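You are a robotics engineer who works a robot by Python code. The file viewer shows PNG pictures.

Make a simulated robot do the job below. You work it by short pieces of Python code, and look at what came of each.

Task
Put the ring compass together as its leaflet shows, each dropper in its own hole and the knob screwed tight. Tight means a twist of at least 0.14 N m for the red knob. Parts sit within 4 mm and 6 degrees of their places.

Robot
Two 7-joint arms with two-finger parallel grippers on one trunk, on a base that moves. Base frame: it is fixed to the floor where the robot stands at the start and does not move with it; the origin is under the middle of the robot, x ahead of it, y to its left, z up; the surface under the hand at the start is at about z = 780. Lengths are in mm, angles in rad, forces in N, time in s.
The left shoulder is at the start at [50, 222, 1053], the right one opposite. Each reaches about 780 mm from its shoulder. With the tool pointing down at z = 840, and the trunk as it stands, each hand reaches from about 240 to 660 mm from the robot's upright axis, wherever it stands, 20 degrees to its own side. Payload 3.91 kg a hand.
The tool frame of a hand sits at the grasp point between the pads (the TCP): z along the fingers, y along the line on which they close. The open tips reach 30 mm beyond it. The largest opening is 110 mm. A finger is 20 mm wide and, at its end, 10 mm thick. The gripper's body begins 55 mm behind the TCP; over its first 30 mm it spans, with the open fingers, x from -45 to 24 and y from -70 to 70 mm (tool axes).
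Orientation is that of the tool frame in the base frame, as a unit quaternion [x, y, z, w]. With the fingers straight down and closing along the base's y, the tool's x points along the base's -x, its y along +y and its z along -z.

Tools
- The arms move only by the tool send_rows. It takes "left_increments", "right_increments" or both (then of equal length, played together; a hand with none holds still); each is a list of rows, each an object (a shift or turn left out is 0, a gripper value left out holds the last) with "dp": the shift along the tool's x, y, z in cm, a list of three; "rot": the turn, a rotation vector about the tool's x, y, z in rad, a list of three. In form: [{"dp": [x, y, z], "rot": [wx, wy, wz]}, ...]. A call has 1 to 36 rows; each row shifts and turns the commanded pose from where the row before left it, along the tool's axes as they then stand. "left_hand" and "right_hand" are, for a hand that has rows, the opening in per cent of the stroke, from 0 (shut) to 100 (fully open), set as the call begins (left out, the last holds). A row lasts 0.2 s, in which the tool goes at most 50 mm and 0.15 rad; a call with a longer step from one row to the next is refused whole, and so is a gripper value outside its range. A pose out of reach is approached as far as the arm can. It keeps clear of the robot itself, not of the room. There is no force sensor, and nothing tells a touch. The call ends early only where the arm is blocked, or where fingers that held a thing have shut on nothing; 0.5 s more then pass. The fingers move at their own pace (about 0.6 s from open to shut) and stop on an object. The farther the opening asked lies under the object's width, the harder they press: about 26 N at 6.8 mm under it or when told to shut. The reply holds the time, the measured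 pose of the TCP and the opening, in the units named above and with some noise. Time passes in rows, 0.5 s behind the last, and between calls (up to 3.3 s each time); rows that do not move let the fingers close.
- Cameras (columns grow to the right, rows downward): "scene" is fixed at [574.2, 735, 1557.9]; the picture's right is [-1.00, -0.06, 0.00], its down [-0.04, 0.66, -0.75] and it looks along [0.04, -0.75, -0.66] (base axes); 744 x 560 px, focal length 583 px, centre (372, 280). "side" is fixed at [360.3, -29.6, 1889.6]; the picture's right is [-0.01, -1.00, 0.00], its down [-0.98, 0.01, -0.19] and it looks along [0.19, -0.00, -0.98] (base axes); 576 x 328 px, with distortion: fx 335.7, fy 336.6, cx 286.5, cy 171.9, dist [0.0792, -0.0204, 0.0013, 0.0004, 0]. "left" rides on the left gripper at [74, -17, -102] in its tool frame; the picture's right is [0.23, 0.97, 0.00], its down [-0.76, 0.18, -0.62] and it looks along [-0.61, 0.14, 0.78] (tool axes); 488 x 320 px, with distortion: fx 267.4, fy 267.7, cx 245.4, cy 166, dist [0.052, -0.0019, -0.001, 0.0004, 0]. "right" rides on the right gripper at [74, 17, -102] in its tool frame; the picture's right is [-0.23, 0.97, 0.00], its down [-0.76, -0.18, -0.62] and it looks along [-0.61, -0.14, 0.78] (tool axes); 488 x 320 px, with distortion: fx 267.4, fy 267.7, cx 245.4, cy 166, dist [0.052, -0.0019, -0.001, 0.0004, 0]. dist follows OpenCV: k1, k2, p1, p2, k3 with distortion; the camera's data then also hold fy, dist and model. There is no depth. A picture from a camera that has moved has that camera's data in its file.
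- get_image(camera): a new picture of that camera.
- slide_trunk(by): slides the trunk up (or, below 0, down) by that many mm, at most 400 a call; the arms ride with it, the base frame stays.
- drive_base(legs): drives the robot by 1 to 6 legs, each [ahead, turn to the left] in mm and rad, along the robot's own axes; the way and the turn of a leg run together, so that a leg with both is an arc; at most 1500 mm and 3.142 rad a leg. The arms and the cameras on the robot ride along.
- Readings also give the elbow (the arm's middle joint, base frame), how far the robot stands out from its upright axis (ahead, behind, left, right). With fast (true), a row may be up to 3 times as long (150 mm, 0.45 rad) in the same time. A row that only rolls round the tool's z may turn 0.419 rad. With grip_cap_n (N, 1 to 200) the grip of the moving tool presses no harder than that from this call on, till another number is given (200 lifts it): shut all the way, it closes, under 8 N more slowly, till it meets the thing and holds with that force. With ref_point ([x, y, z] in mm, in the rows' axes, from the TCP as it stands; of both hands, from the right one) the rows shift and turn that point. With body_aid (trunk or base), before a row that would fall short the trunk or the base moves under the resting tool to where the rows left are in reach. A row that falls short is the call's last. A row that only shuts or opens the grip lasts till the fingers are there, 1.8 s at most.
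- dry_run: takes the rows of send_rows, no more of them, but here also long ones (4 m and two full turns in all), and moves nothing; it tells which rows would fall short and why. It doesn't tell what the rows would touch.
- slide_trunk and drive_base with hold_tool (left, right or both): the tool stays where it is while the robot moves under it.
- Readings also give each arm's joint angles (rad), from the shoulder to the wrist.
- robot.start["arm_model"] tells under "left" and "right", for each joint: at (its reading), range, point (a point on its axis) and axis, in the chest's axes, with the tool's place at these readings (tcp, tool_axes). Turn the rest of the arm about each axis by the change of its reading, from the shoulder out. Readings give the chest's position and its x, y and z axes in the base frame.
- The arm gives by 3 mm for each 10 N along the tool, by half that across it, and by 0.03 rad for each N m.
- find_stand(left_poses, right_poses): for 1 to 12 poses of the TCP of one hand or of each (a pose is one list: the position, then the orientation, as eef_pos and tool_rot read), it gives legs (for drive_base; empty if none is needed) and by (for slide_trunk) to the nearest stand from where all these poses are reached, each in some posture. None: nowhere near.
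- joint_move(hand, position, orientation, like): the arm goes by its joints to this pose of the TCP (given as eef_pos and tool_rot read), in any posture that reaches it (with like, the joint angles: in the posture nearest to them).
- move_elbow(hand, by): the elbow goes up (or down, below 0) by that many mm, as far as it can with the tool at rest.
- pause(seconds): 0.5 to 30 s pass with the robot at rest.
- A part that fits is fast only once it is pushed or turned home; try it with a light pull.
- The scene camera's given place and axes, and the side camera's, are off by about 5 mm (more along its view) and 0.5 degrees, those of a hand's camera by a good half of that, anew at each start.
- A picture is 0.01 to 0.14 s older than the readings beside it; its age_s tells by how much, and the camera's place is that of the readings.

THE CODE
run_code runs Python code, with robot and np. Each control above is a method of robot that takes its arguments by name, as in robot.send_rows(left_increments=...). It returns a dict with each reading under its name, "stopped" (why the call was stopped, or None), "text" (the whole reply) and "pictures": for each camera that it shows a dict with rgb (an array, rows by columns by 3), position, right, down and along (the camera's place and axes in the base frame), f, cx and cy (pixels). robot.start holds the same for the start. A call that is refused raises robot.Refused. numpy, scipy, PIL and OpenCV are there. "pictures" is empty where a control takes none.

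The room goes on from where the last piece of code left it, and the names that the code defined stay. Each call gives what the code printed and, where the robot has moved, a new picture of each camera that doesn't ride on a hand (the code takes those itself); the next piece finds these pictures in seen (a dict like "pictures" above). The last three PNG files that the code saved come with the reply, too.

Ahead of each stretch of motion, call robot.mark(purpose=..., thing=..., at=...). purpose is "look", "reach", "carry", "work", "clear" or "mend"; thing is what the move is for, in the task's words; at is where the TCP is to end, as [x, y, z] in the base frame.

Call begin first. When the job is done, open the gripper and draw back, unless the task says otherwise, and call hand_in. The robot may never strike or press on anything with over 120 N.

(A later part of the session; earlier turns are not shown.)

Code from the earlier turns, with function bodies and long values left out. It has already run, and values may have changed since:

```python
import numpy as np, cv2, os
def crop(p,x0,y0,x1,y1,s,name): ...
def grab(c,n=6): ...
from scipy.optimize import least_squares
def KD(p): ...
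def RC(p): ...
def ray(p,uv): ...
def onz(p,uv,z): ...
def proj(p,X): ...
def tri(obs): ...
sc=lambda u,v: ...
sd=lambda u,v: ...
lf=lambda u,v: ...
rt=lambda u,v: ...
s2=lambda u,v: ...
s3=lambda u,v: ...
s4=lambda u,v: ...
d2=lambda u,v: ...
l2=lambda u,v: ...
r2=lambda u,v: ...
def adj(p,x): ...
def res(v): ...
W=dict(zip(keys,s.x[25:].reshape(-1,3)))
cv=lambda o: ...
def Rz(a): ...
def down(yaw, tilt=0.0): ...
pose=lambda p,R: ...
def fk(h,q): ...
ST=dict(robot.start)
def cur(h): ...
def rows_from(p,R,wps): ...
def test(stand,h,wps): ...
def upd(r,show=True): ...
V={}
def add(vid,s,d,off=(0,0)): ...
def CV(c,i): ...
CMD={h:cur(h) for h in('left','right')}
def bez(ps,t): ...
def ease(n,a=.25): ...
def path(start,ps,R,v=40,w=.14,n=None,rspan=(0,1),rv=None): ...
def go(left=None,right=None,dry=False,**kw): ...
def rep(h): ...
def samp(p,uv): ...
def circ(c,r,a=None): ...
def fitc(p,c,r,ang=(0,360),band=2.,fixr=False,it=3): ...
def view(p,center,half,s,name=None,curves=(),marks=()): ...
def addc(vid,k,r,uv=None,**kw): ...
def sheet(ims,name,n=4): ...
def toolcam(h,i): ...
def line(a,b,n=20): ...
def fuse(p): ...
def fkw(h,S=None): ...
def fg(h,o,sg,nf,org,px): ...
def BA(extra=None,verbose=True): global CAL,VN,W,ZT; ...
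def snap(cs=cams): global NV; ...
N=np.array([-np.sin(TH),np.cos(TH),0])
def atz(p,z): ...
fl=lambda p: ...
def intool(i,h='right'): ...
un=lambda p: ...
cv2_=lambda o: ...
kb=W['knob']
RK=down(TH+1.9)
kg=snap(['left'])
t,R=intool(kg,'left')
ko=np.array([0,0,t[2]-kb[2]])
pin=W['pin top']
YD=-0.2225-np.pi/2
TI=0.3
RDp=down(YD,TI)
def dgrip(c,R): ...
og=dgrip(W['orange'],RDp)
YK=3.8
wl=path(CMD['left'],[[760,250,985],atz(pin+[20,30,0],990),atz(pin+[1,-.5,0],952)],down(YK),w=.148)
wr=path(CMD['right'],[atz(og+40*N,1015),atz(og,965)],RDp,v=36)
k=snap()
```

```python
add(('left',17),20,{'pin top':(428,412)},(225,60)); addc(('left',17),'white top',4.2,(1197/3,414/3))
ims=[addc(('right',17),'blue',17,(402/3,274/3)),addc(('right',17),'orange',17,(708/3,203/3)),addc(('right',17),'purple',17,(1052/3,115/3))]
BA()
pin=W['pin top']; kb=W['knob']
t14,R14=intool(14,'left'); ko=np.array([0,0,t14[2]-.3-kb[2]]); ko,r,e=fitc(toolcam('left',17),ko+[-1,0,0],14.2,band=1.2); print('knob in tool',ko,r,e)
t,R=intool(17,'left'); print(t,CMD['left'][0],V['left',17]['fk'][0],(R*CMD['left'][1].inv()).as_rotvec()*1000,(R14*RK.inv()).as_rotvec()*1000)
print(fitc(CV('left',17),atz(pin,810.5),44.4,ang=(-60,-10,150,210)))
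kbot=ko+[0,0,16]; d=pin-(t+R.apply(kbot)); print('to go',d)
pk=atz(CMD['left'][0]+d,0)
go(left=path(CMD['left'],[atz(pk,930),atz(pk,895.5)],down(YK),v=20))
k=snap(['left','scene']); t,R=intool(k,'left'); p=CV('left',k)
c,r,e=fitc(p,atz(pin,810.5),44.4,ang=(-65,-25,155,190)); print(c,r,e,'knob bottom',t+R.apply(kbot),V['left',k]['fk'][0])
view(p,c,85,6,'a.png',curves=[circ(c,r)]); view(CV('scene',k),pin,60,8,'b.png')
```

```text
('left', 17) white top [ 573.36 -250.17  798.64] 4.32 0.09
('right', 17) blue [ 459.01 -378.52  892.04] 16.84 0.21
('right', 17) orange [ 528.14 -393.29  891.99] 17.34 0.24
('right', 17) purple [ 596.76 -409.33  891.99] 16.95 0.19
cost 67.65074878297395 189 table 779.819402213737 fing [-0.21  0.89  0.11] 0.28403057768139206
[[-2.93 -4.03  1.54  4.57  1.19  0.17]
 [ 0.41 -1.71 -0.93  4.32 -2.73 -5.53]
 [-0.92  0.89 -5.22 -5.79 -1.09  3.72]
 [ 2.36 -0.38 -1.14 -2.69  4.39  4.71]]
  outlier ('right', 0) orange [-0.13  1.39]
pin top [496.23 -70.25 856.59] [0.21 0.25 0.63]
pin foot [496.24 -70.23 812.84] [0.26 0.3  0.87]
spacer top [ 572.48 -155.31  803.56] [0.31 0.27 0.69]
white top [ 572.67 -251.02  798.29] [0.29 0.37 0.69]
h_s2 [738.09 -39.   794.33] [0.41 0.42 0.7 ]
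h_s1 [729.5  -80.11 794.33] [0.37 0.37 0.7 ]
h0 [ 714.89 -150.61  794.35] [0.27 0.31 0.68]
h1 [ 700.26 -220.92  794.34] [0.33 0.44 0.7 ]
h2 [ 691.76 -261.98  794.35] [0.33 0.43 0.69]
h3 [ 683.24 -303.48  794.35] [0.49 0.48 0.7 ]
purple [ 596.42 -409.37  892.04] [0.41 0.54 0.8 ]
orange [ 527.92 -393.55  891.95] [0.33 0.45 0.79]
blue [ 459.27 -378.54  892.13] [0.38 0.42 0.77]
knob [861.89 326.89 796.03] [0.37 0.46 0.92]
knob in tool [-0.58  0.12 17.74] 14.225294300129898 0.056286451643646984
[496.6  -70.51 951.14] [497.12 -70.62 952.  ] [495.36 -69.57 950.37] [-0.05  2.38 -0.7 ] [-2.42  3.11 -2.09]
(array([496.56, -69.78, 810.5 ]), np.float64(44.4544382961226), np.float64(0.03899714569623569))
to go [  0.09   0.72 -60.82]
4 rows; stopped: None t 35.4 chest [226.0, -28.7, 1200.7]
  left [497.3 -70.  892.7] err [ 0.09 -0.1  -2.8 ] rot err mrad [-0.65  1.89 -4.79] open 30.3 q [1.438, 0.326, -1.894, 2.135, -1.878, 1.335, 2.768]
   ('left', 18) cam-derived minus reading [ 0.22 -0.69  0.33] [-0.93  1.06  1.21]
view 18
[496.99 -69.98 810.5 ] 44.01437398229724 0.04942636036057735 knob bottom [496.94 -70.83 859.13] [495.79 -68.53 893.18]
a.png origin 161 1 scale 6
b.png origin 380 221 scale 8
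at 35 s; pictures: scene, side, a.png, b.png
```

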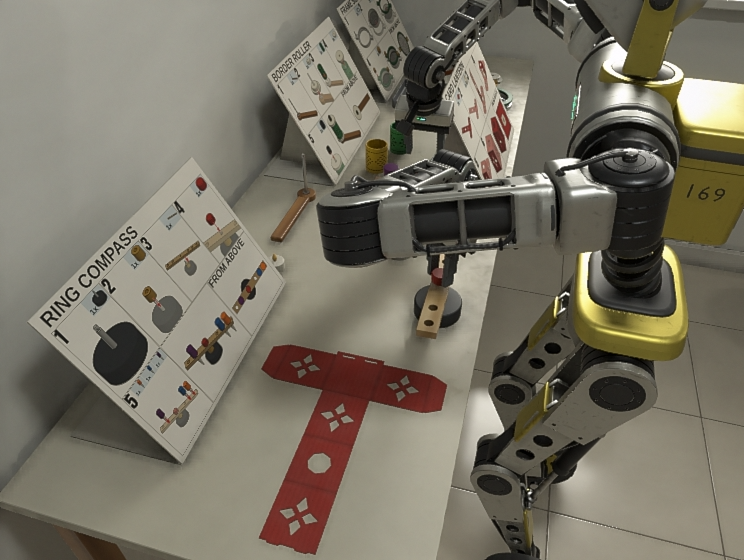

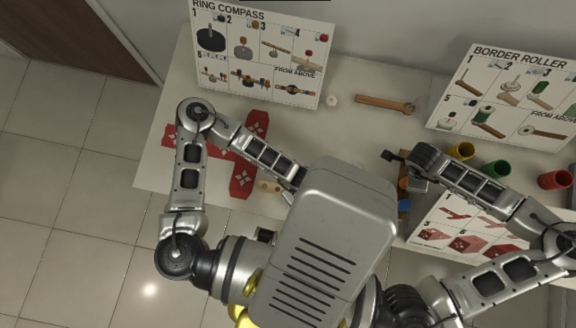

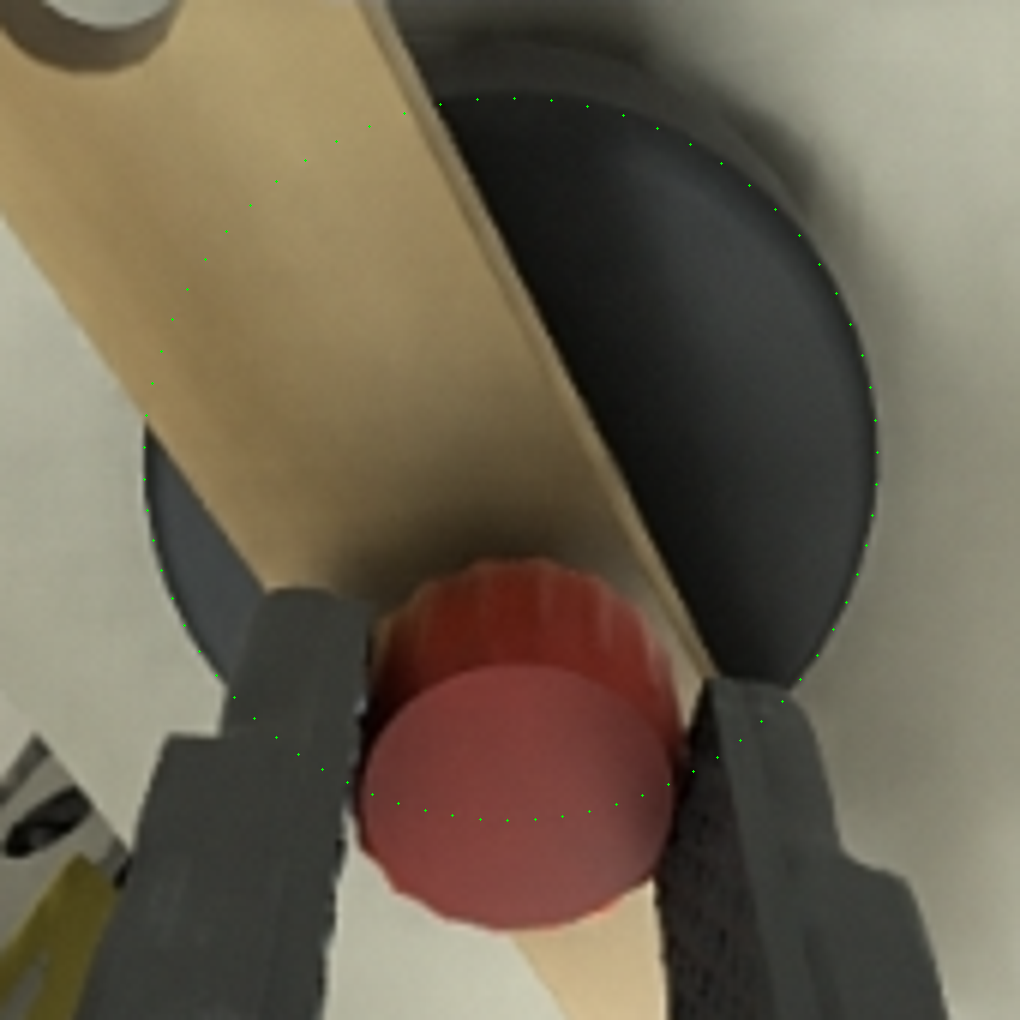

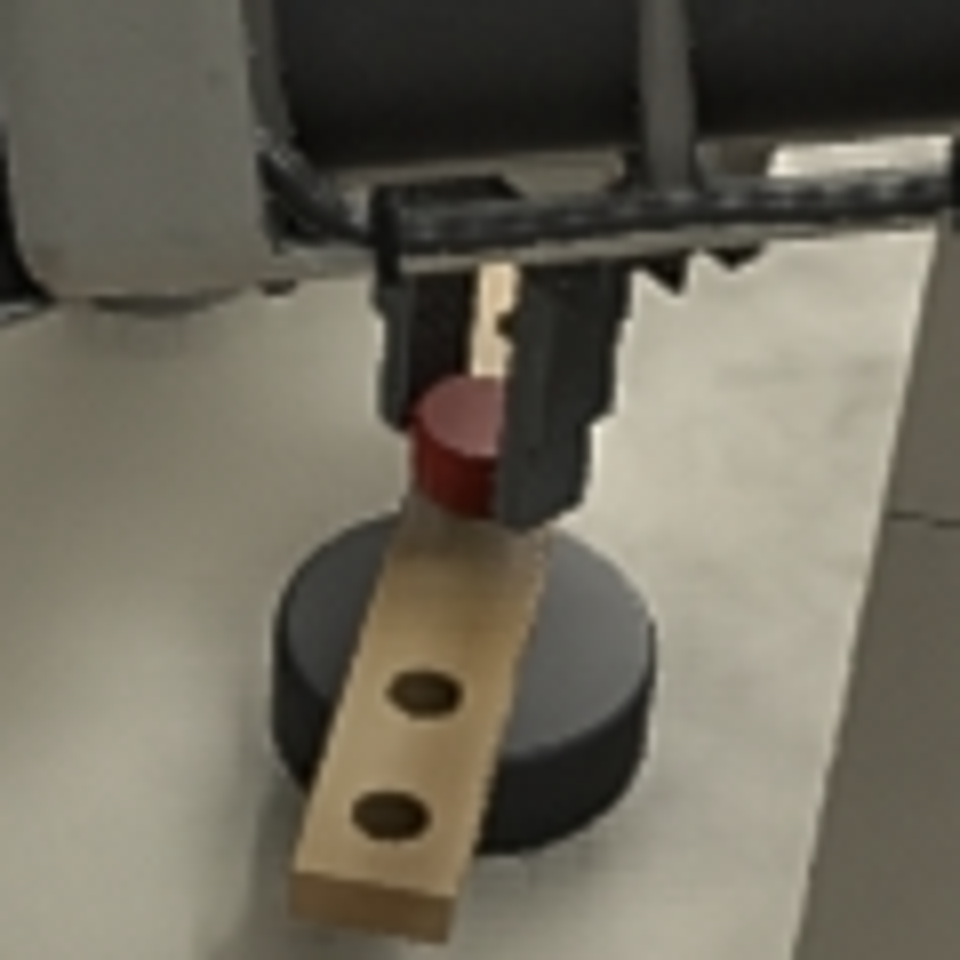

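```python
def basefit(k,h='left',c0=None,show=None):
    p=CV(h,k); c=atz(pin if c0 is None else c0,810.5); A=np.arange(0,360,5); a=np.radians(A)
    o=samp(p,proj(p,circ(c,48,a))); i=samp(p,proj(p,circ(c,41,a))); o2=samp(p,proj(p,circ(c,46.5,a)))
    facing=np.einsum('ij,ij->i',circ([0,0,0],1,a),p['position']-circ(c,44.4,a))
    ok=(o.mean(1)-i.mean(1)>35)&(o[:,0]-o[:,2]<32)&(abs(i[:,0]-i[:,2])<14)&(facing<2)&(proj(p,circ(c,48,a))[:,1]>3)
    c,r,e=fitc(p,c,44.4,ang=[(x,x+1) for x in A[ok]])
    cc=p['position']+(c-p['position'])*44.4/r; t,R=intool(k,h)
    print('  n',ok.sum(),'e %.2f'%e,'TCP above rim %.2f'%(t[2]-cc[2]),'=> z %.2f'%(t[2]-cc[2]+810.5),'base-knob',(cc-t-R.apply(kbot))[:2],'read z %.1f'%t[2],'fk',V[h,k]['fk'][0])
    if show: view(p,c,85,6,show,curves=[circ(c,r,a[ok])])
basefit(17);basefit(18)
def kpose(yaw,z):
    R=down(yaw); return (atz(kax-R.apply([ko[0],0,0]),z),R)
kax=pk+down(YK).apply([ko[0],0,0])+[-.4,.2,0]
robot.mark(purpose='work',thing='red knob',at=fl(kpose(YK,884)[0]))
go(left=[kpose(YK,z) for z in (893,890,887.5)])
k=snap(['left','scene']); basefit(k,show='a.png'); print(fitc(toolcam('left',k),ko,14.2,band=1.2)); view(CV('scene',k),pin,60,8,'b.png')
```

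```text
n 29 e 0.06 TCP above rim 140.13 => z 950.63 base-knob [0.59 1.44] read z 951.1 fk [495.36 -69.57 950.37]
  n 23 e 0.06 TCP above rim 83.69 => z 894.19 base-knob [-0.12  0.65] read z 892.9 fk [495.79 -68.53 893.18]
3 rows; stopped: None t 36.2 chest [225.6, -28.3, 1200.9]
  left [496.4 -69.9 889.3] err [-0.41 -0.2   1.8 ] rot err mrad [-2.54  1.25 -2.89] open 30.4 q [1.429, 0.325, -1.899, 2.128, -1.89, 1.328, 2.768]
   ('left', 19) cam-derived minus reading [ 1.03 -0.35 -0.02] [-0.53 -1.19 -0.47]
view 19
  n 24 e 0.06 TCP above rim 79.59 => z 890.09 base-knob [1.01 1.11] read z 889.3 fk [495.77 -69.16 889.72]
a.png origin 161 2 scale 6
(array([-0.75,  0.09, 17.74]), np.float64(14.222577400605223), np.float64(0.051327719087666424))
b.png origin 380 221 scale 8
at 36 s; pictures: scene, side, a.png, b.png
```

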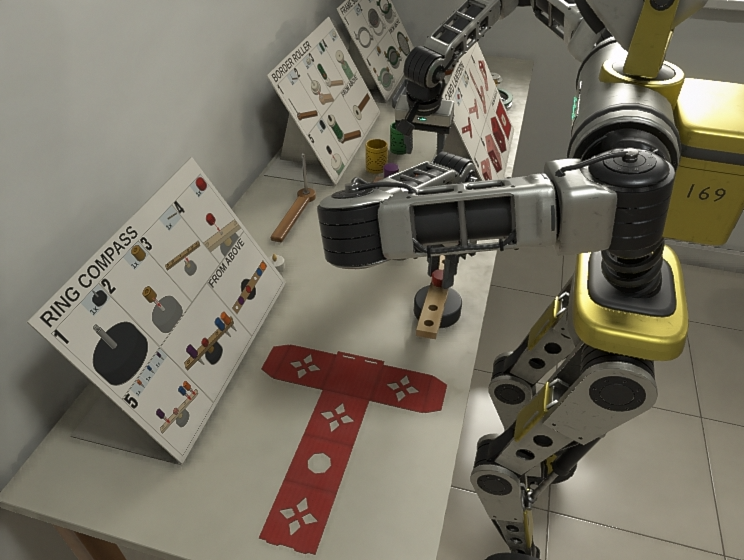

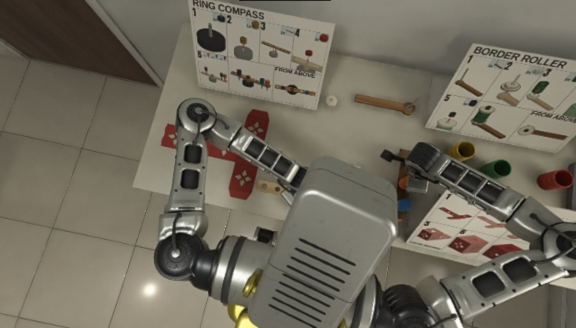

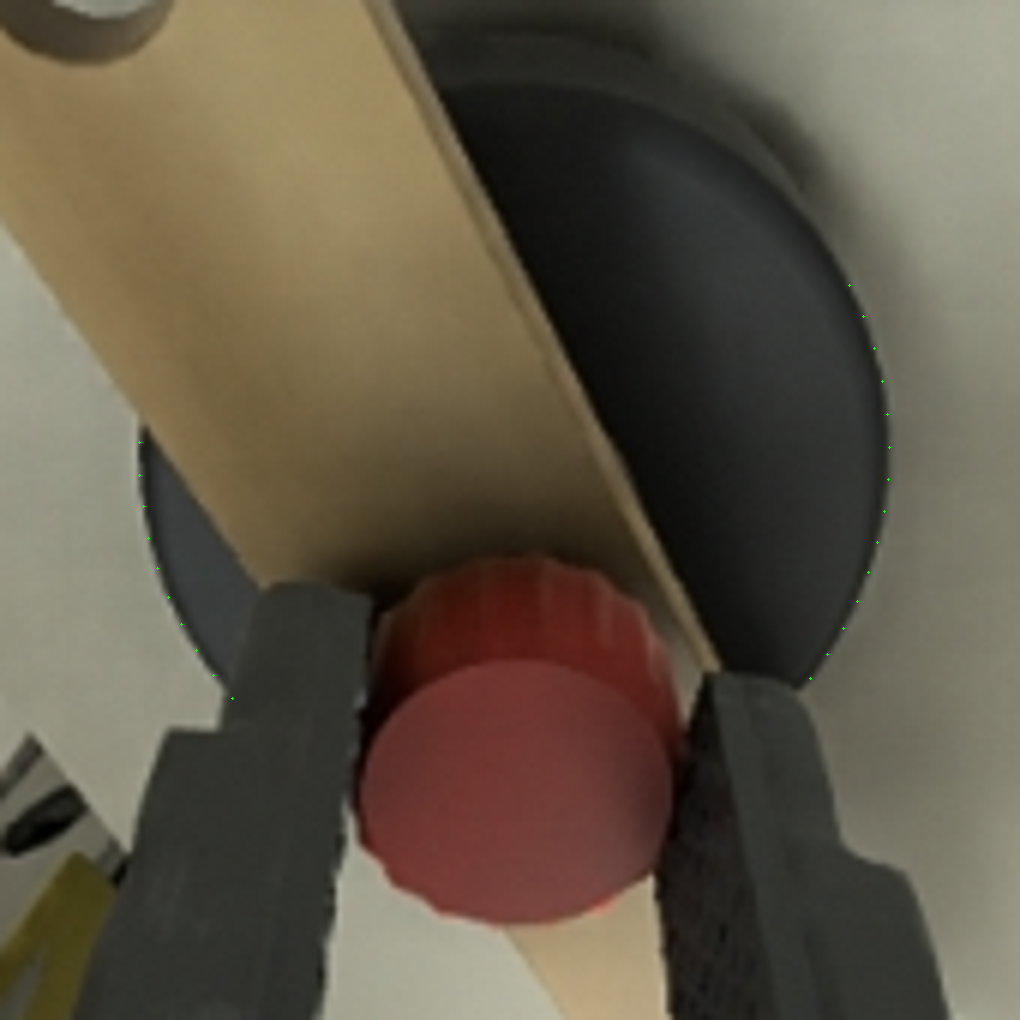

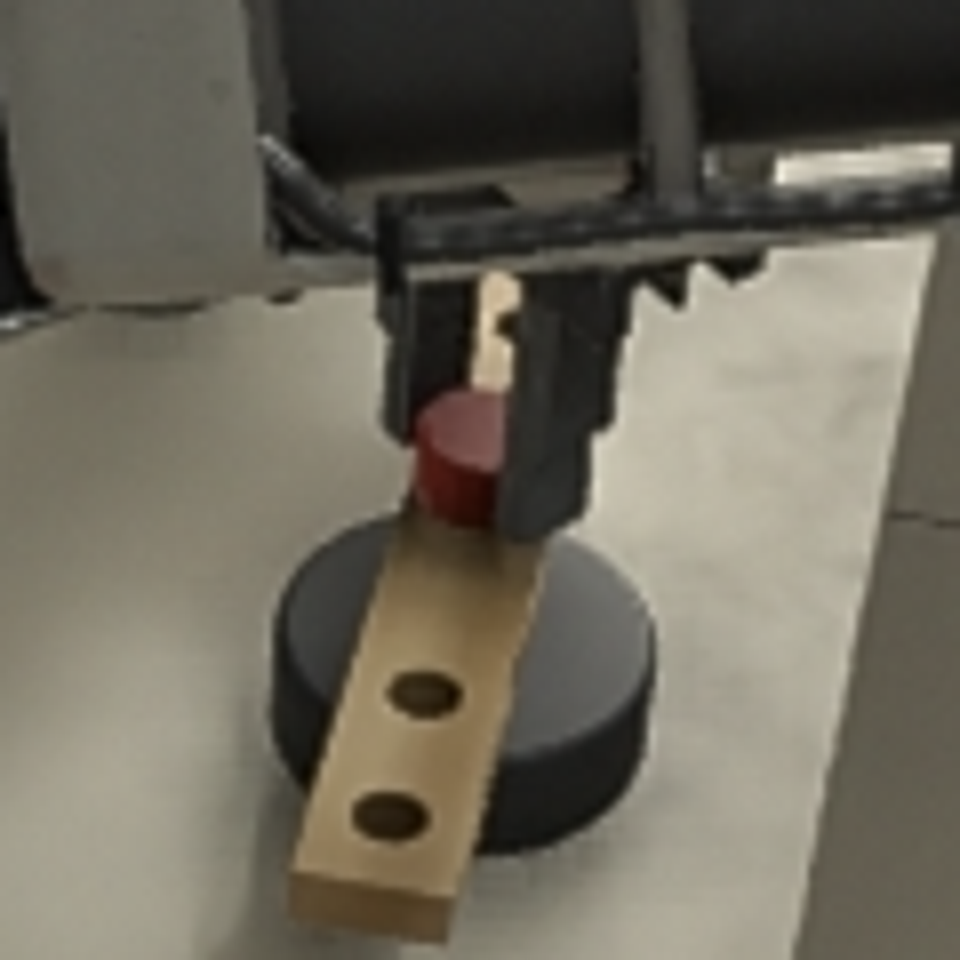

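```python
kax=kax+[.4,.4,0]
yaw=YK; zc=887.5
def screw(da,z1,step=.148):
    global yaw,zc
    n=int(np.ceil(abs(da)/step)); w=[kpose(yaw-da*(i+1)/n,zc+(z1-zc)*(i+1)/n) for i in range(n)]
    yaw-=da; zc=z1; return go(left=w)
screw(2.05,887.0)
k=snap(['left','scene']); basefit(k,show='a.png'); print(fitc(toolcam('left',k),ko,14.2,band=1.2)); view(CV('scene',k),pin,60,8,'b.png')
```

```text
14 rows; stopped: None t 39.4 chest [225.9, -29.1, 1202.3]
  left [496.3 -70.4 888.9] err [-0.56 -0.18  1.9 ] rot err mrad [ 4.35 -1.03 10.57] open 30.3 q [1.621, 0.232, -2.079, 2.121, -1.798, 1.127, 0.791]
   ('left', 20) cam-derived minus reading [ 2.26  0.3  -0.27] [-0.26  2.43 -1.48]
view 20
  n 19 e 0.07 TCP above rim 79.01 => z 889.51 base-knob [ 0.66 -1.57] read z 888.8 fk [495.1  -70.41 889.  ]
a.png origin 161 2 scale 6
(array([-0.82,  0.06, 17.74]), np.float64(14.250053869411225), np.float64(0.10197850503681227))
b.png origin 380 221 scale 8
at 39 s; pictures: scene, side, a.png, b.png
```

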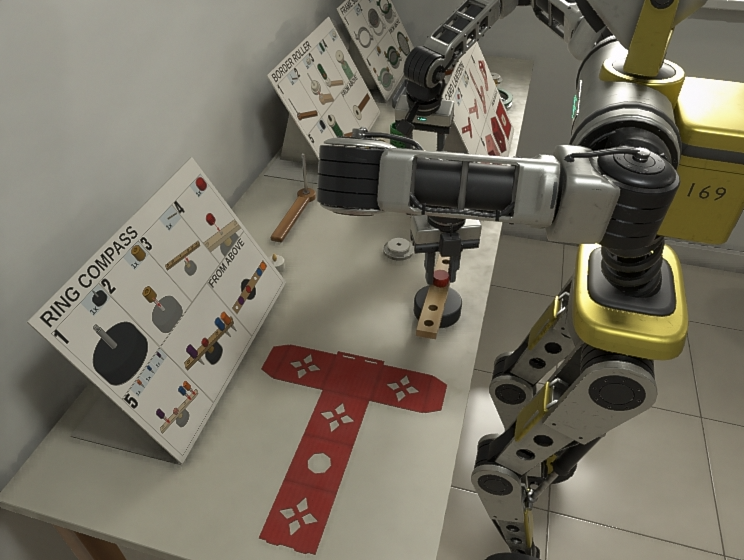

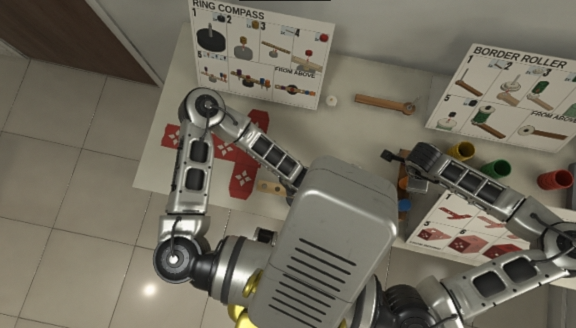

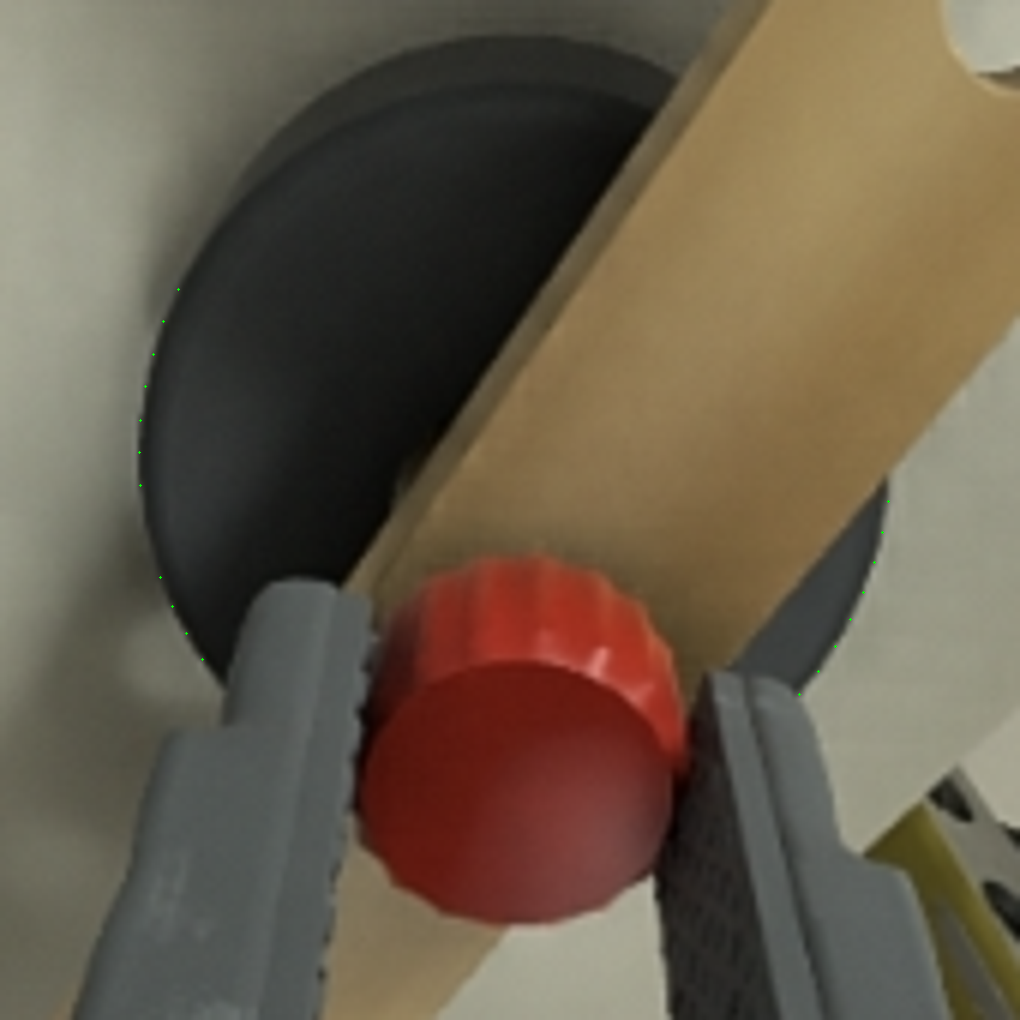

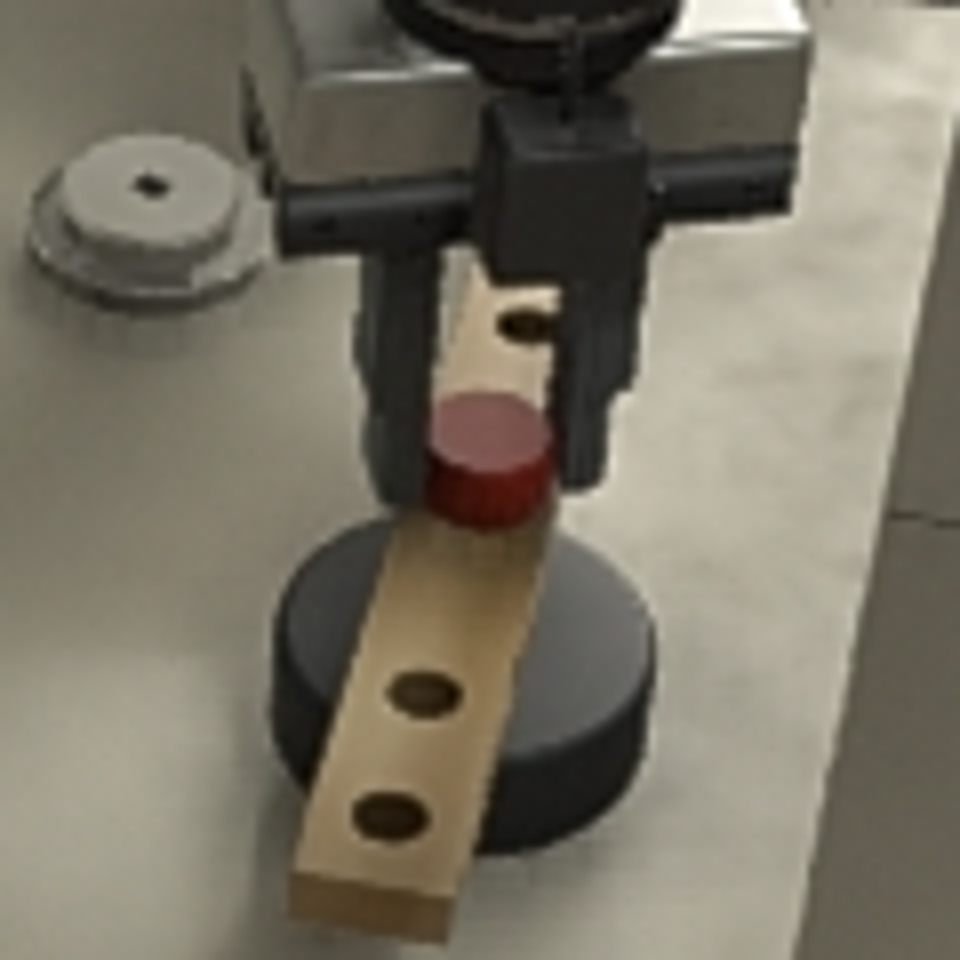

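```python
def roll(da,z1=None,step=.3,**kw):
    global yaw,zc
    w=[]; sg=np.sign(da); p=CMD['left'][0]
    if z1 is not None:
        zc=z1; yaw-=sg*.14; da-=sg*.14; p=atz(kax,zc); w.append((p,down(yaw)))
    n=int(np.ceil(abs(da)/step)); w+=[(p,down(yaw-da*(i+1)/n)) for i in range(n)]; yaw-=da
    return go(left=w,**kw)
def rows_from(p,R,wps):
    rows=[]
    for p2,R2 in wps:
        p2=np.array(p2,float)
        rows.append({'dp':[round(float(a),7)+0. for a in R.inv().apply(p2-p)/10],'rot':[round(float(a),8)+0. for a in (R.inv()*R2).as_rotvec()]}); p,R=p2,R2
    return rows
def kcheck():
    k=snap(['left','scene','side'])
    try: basefit(k,show='a.png')
    except Exception as e: print(e); view(CV('left',k),atz(pin,810),85,6,'a.png')
    print('  knob in tool',fitc(toolcam('left',k),ko,14.2,band=1.2)); view(CV('scene',k),pin,60,8,'b.png'); return k
roll(3.55,886.6)
k=kcheck()
```

```text
13 rows; stopped: None t 42.4 chest [227.2, -28.3, 1202.9]
  left [496.6 -69.9 889.4] err [-0.15 -0.25  2.8 ] rot err mrad [-0.32 -2.81  3.83] open 30.3 q [1.843, 0.079, -2.279, 2.124, -1.698, 0.85, -2.695]
   ('left', 21) cam-derived minus reading [-0.12 -1.   -0.64] [-1.84 -0.01 -1.35]
view 21
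  n 28 e 0.05 TCP above rim 78.45 => z 888.95 base-knob [-0.04  1.36] read z 889.1 fk [496.79 -69.26 888.4 ]
a.png origin 161 3 scale 6
  knob in tool (array([-0.69,  0.15, 17.74]), np.float64(14.217637710133147), np.float64(0.051301265504238636))
b.png origin 380 221 scale 8
at 42 s; pictures: scene, side, a.png, b.png
```

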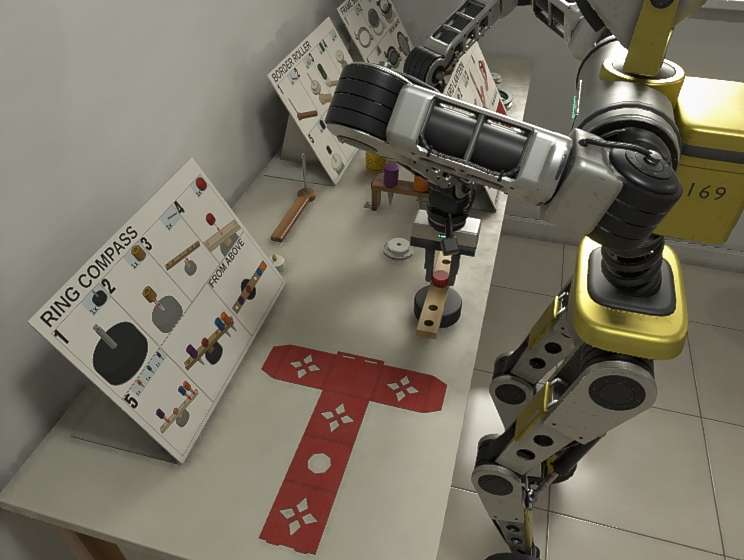

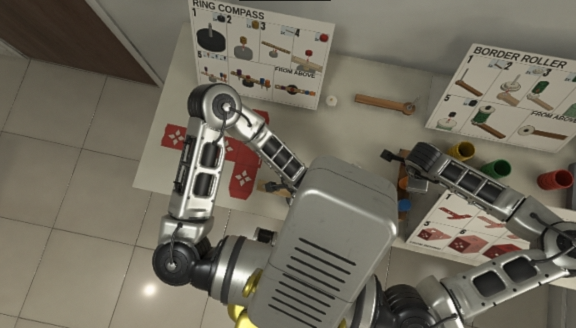

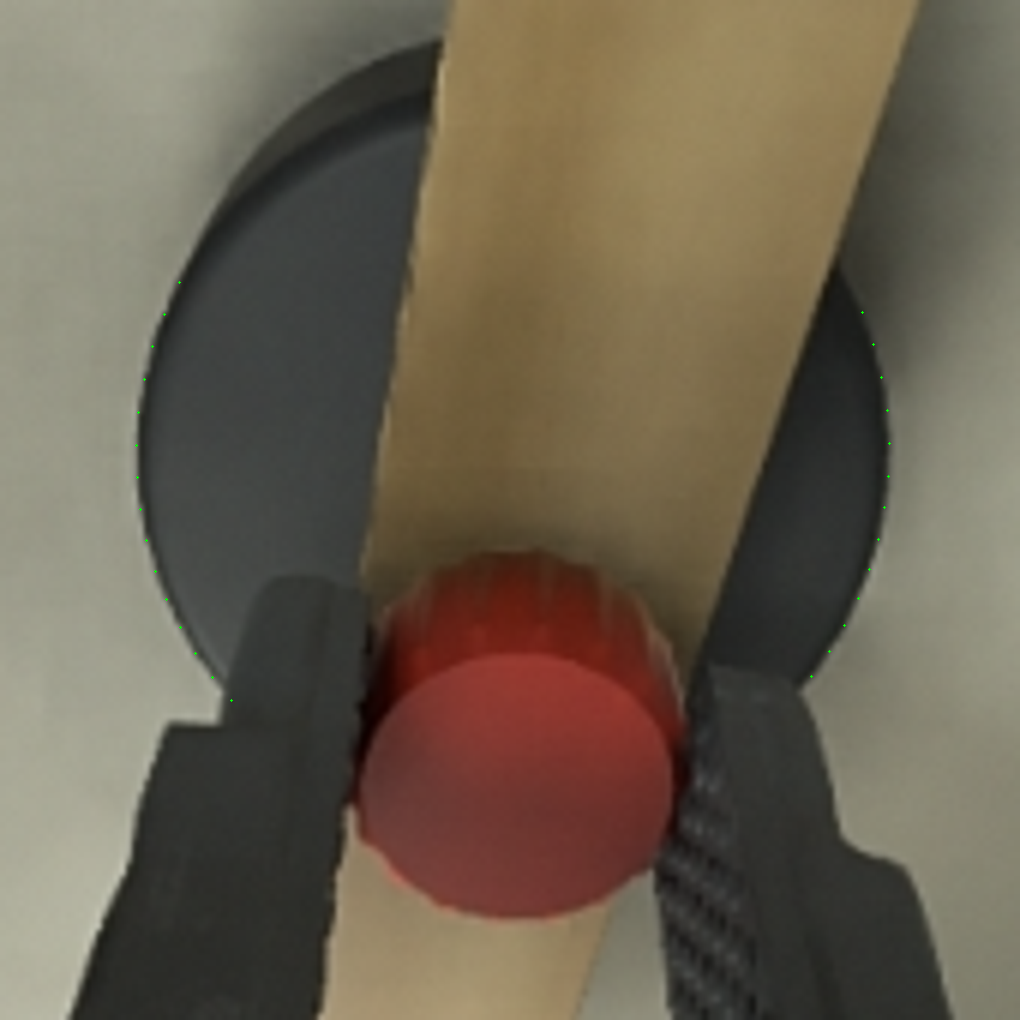

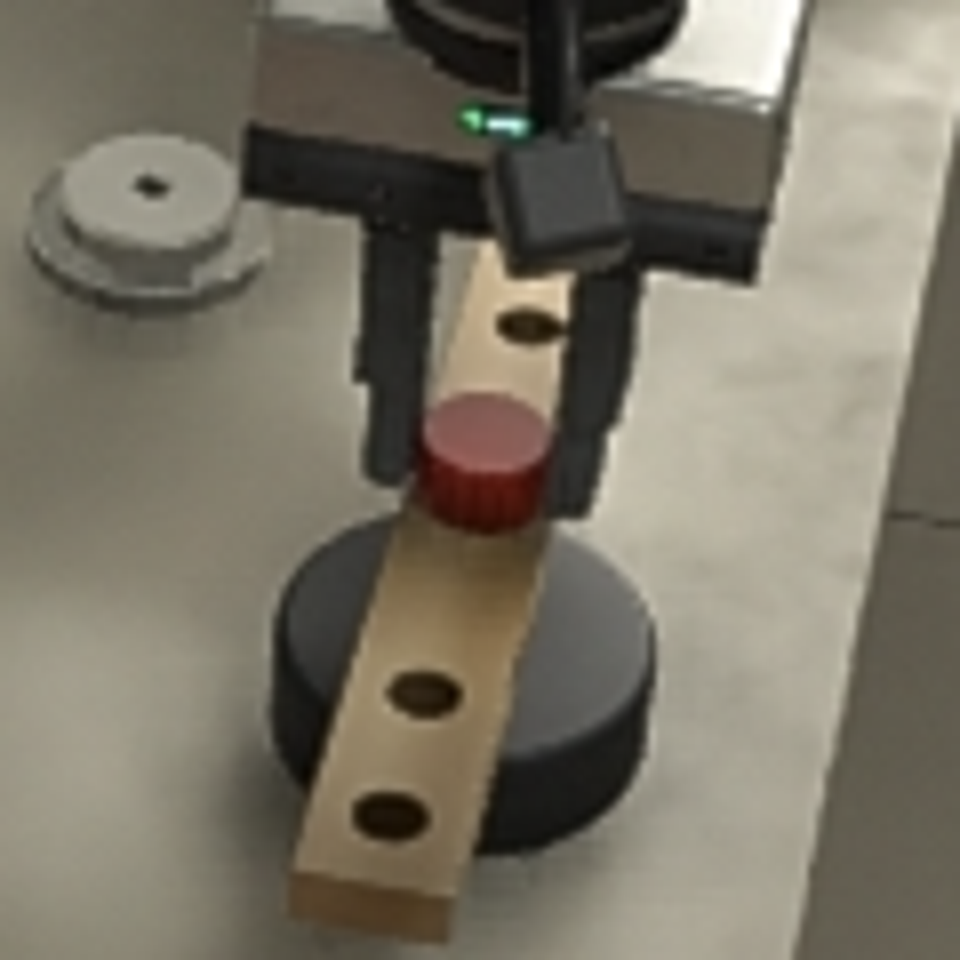

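```python
zc=888.6
go(left=[(atz(kax,zc),down(yaw))],left_hand=38)
k=snap(['left']); basefit(k); kf=fitc(toolcam('left',k),ko,14.2,band=1.5); print('knob',kf)
view(CV('left',k),atz(pin,810),85,6,'c.png')
if np.linalg.norm((kf[0]-ko)[:2])<2.5 and kf[2]<.2:
    roll(-5.55,step=.41)
    go(left=[CMD['left']],left_hand=0)
    k=snap(['left']); basefit(k); print('knob',fitc(toolcam('left',k),ko,14.2,band=1.5))
    roll(5.55,step=.33)
    k=kcheck()
```

```text
1 rows; stopped: None t 43.0 chest [227.2, -28.6, 1202.8]
  left [495.5 -69.4 887.4] err [-1.25  0.25 -1.2 ] rot err mrad [0.65 5.62 2.58] open 41.3 q [1.838, 0.079, -2.278, 2.119, -1.689, 0.846, -2.707]
   ('left', 22) cam-derived minus reading [ 0.44 -2.58 -0.95] [-2.63  0.4   0.69]
view 22
  n 25 e 0.06 TCP above rim 77.50 => z 888.00 base-knob [1.02 2.51] read z 886.9 fk [495.48 -70.25 887.32]
knob (array([ 0.03,  0.97, 17.74]), np.float64(14.345787284423603), np.float64(0.049945234257076976))
c.png origin 163 4 scale 6
14 rows; stopped: None t 46.2 chest [226.7, -28.1, 1204.1]
  left [494.9 -69.6 887. ] err [-1.85  0.05 -1.6 ] rot err mrad [-4.41  0.71  2.85] open 41.3 q [1.433, 0.314, -1.916, 2.126, -1.895, 1.316, 2.735]
1 rows; stopped: None t 46.8 chest [226.8, -28.3, 1204.1]
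  left [495.1 -70.1 886.8] err [-1.65 -0.45 -1.8 ] rot err mrad [-4.41  0.71  2.85] open 31.2 q [1.433, 0.314, -1.916, 2.124, -1.895, 1.314, 2.735]
   ('left', 23) cam-derived minus reading [-0.07 -1.93  1.59] [ 0.55  0.62 -0.89]
view 23
  n 23 e 0.08 TCP above rim 77.57 => z 888.07 base-knob [2.42 2.01] read z 887.6 fk [494.98 -69.79 889.28]
knob (array([ 0.52,  0.27, 17.74]), np.float64(14.351698166494478), np.float64(0.10009643977144655))
17 rows; stopped: None t 50.6 chest [226.8, -28.6, 1204.6]
  left [495.5 -70.6 887.2] err [-1.25 -0.95 -1.4 ] rot err mrad [-2.49  3.13 -4.6 ] open 31.2 q [1.848, 0.068, -2.29, 2.119, -1.693, 0.831, -2.704]
   ('left', 24) cam-derived minus reading [ 1.04 -2.04 -1.06] [-2.02 -1.69  0.43]
view 24
  n 28 e 0.05 TCP above rim 76.48 => z 886.98 base-knob [0.36 3.11] read z 886.7 fk [495.84 -70.21 888.25]
a.png origin 162 1 scale 6
  knob in tool (array([ 0.56,  0.26, 17.74]), np.float64(14.308609485140531), np.float64(0.05016786178746102))
b.png origin 380 221 scale 8
at 51 s; pictures: scene, side, c.png, a.png, b.png
```

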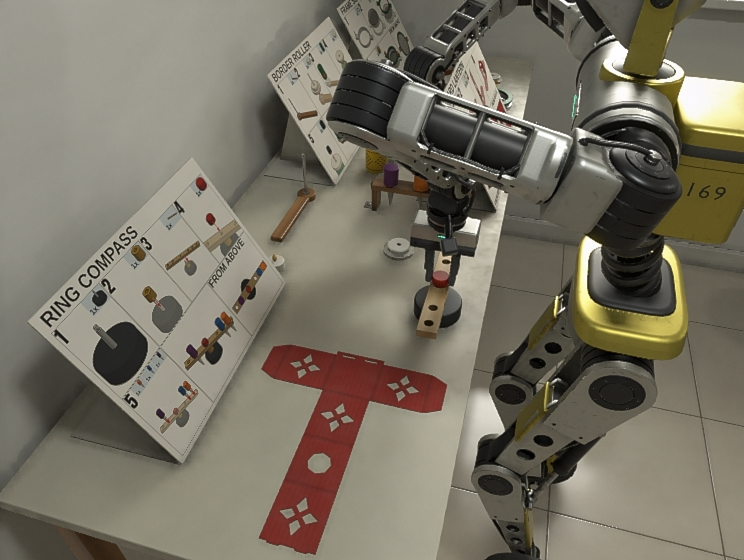

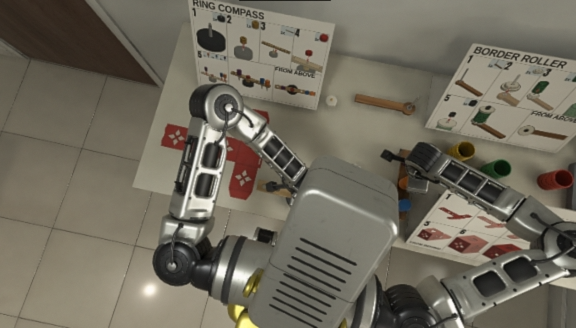

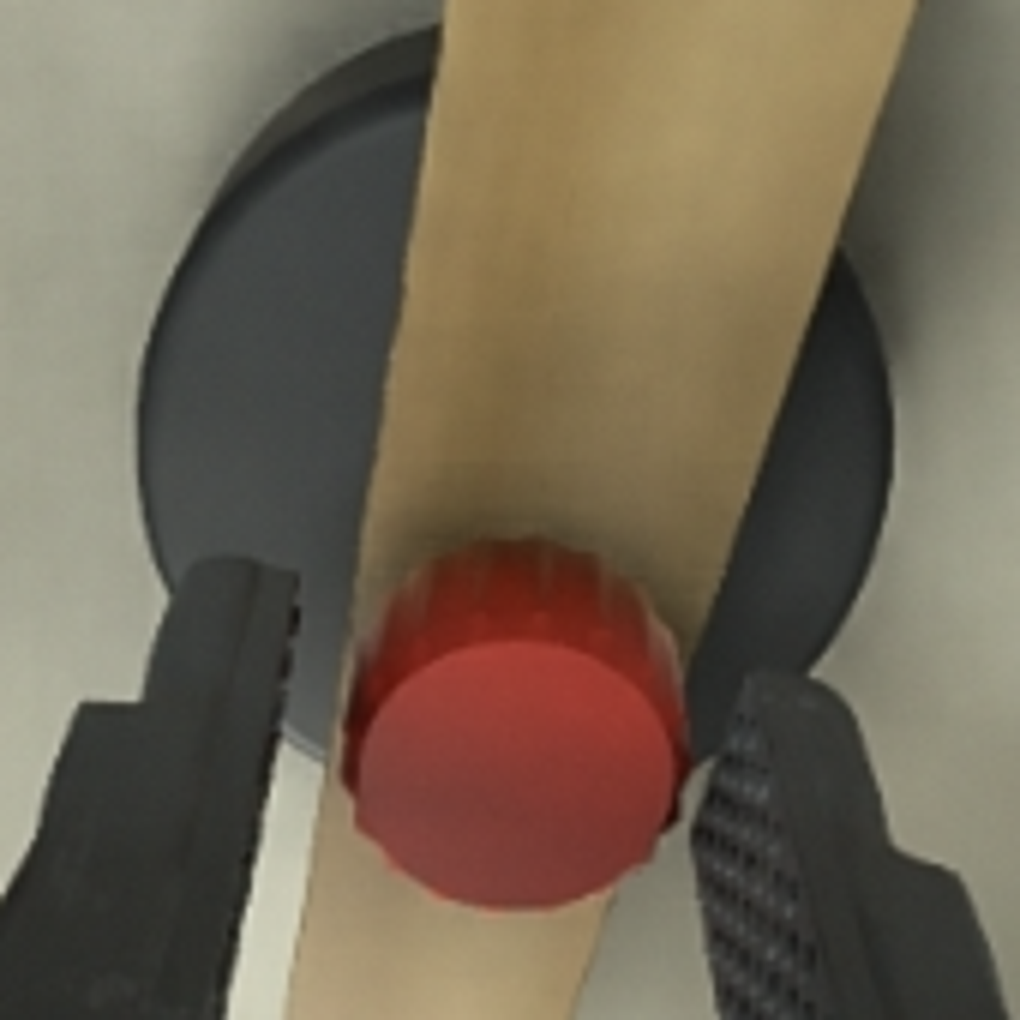

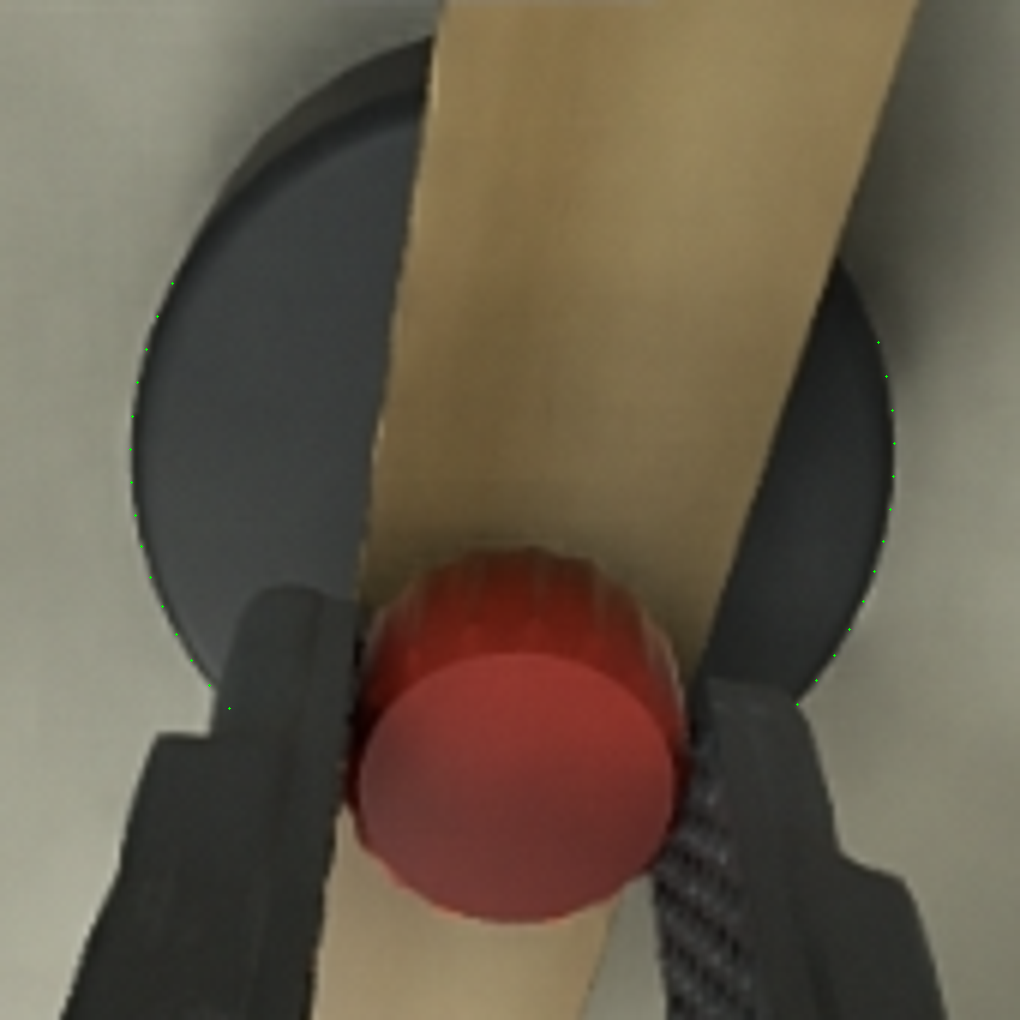

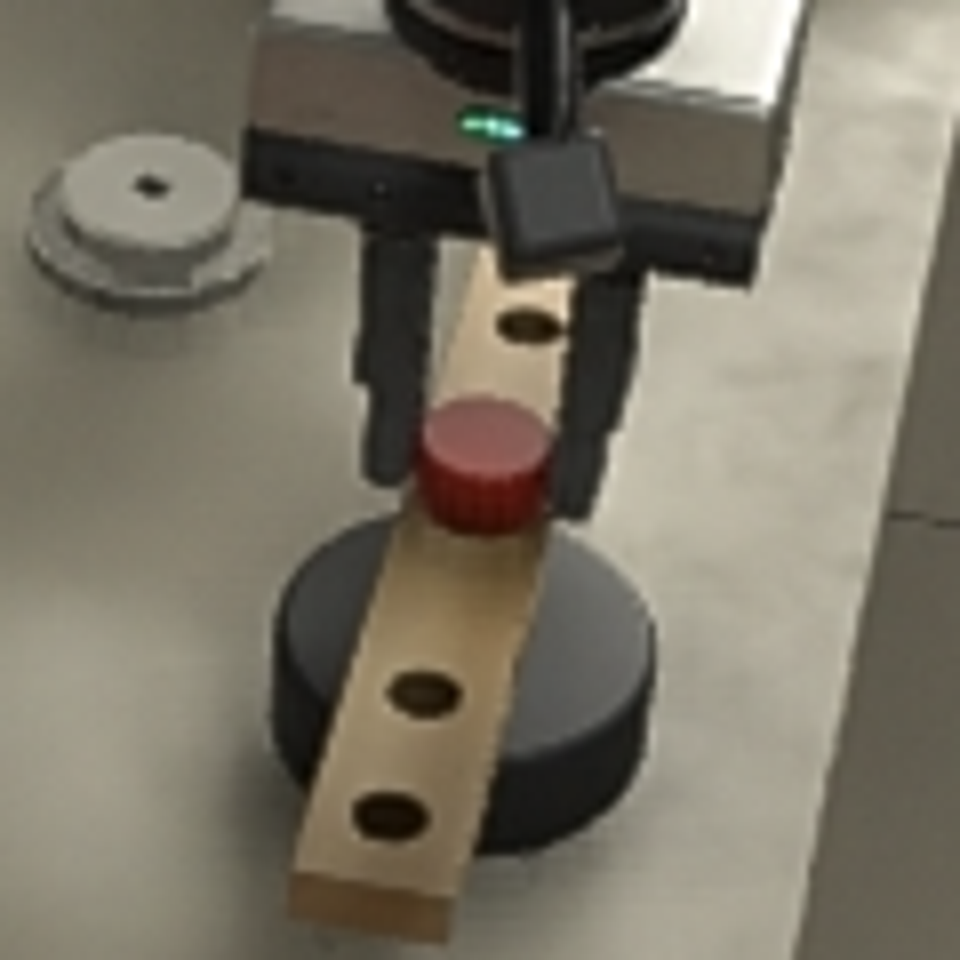

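```python
HR={'h_s2':114.,'h_s1':72.,'h1':-72.,'h2':-114.,'h3':-156.}
def bpt(b,s,w=0,dz=0):
    a,tl,z0=b[:3]; d=np.array([np.cos(a)*np.cos(tl),np.sin(a)*np.cos(tl),np.sin(tl)]); c=pin if len(b)<5 else b[3:5]
    return atz(c,z0+dz)+s*d+w*np.array([np.sin(a),-np.cos(a),0])
def holeuv(p,c,r=8.4,search=0):
    c=np.array(c,float)
    c,r,e=fitc(p,c,r,band=4,fixr=True); c,r,e=fitc(p,c,r,band=2.5); return proj(p,c)[0],r,e
def beamfit(obs,b0):
    s=least_squares(lambda b:np.concatenate([(proj(p,bpt(b,HR[k]))[0]-uv) for p,k,uv in obs]+[(np.array(b[3:5])-pin[:2])*.5]),list(b0[:3])+list(pin[:2])); print('beam ang %.3f tilt %.2f deg ztop %.2f'%(s.x[0],np.degrees(s.x[1]),s.x[2]),s.x[3:],'res',np.abs(s.fun).max()); return s.x
ps_=CV('scene',24); pr=CV('right',16)
obs=[]
for p,kk,uv,z in [(ps_,'h_s2',(380+389/8,221+816/8),857),(ps_,'h_s1',(380+425/8,221+693/8),855),(ps_,'h1',(380+528/8,221+327/8),847),(pr,'h1',(766/3,335/3),847),(pr,'h2',(786/3,422/3),845),(pr,'h3',(803/3,495/3),843)]:
    u,r,e=holeuv(p,onz(p,uv,z)); print(kk,u-uv,r,e); obs.append((p,kk,u))
B=beamfit(obs,[1.37,.05,851])
for k in (20,21,24):
    p=CV('scene',k); c,r,e=fitc(p,atz(pin,871),14.3,band=2.5); uv=proj(p,c)[0]; zs=np.arange(860,880,.05); print(k,r,e,'knob top',zs[np.argmin([np.linalg.norm(proj(p,atz(pin,z))[0]-uv) for z in zs])])
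print('hip',[un(onz(pr,(225/3,690/3),z)) for z in (800,850,900)],[un(onz(CV('scene',17),(574,312),z)) for z in (800,850,900)])
```

```text
h_s2 [0.09 0.11] 7.787299027983125 0.18789728525098592
h_s1 [-0.07  0.19] 7.756274478192484 0.14019339871149983
h1 [-0.03 -0.  ] 7.474696948948872 0.17902936177984197
h1 [-0.07  0.25] 8.185988006996904 0.12180686738081281
h2 [-0.03  0.14] 8.05547738446503 0.12551551972047825
h3 [ 0.15 -0.05] 7.862332327984168 0.12181473706805024
beam ang 1.366 tilt 4.42 deg ztop 851.17 [496.2  -70.64] res 0.22829108722390856
20 14.144681742370206 0.2575922973698743 knob top 872.3999999999887
21 14.246409243372861 0.21630650880700486 knob top 871.8499999999892
24 14.20941025226076 0.216787921265718 knob top 870.7499999999902
hip [array([ 129.32, -222.57,  800.  ]), array([ 190.12, -171.03,  850.  ]), array([ 250.92, -119.49,  900.  ])] [array([252.09,  -7.57, 800.  ]), array([262.07,  48.18, 850.  ]), array([272.06, 103.93, 900.  ])]
at 51 s; pictures: none, as the robot has not moved
```

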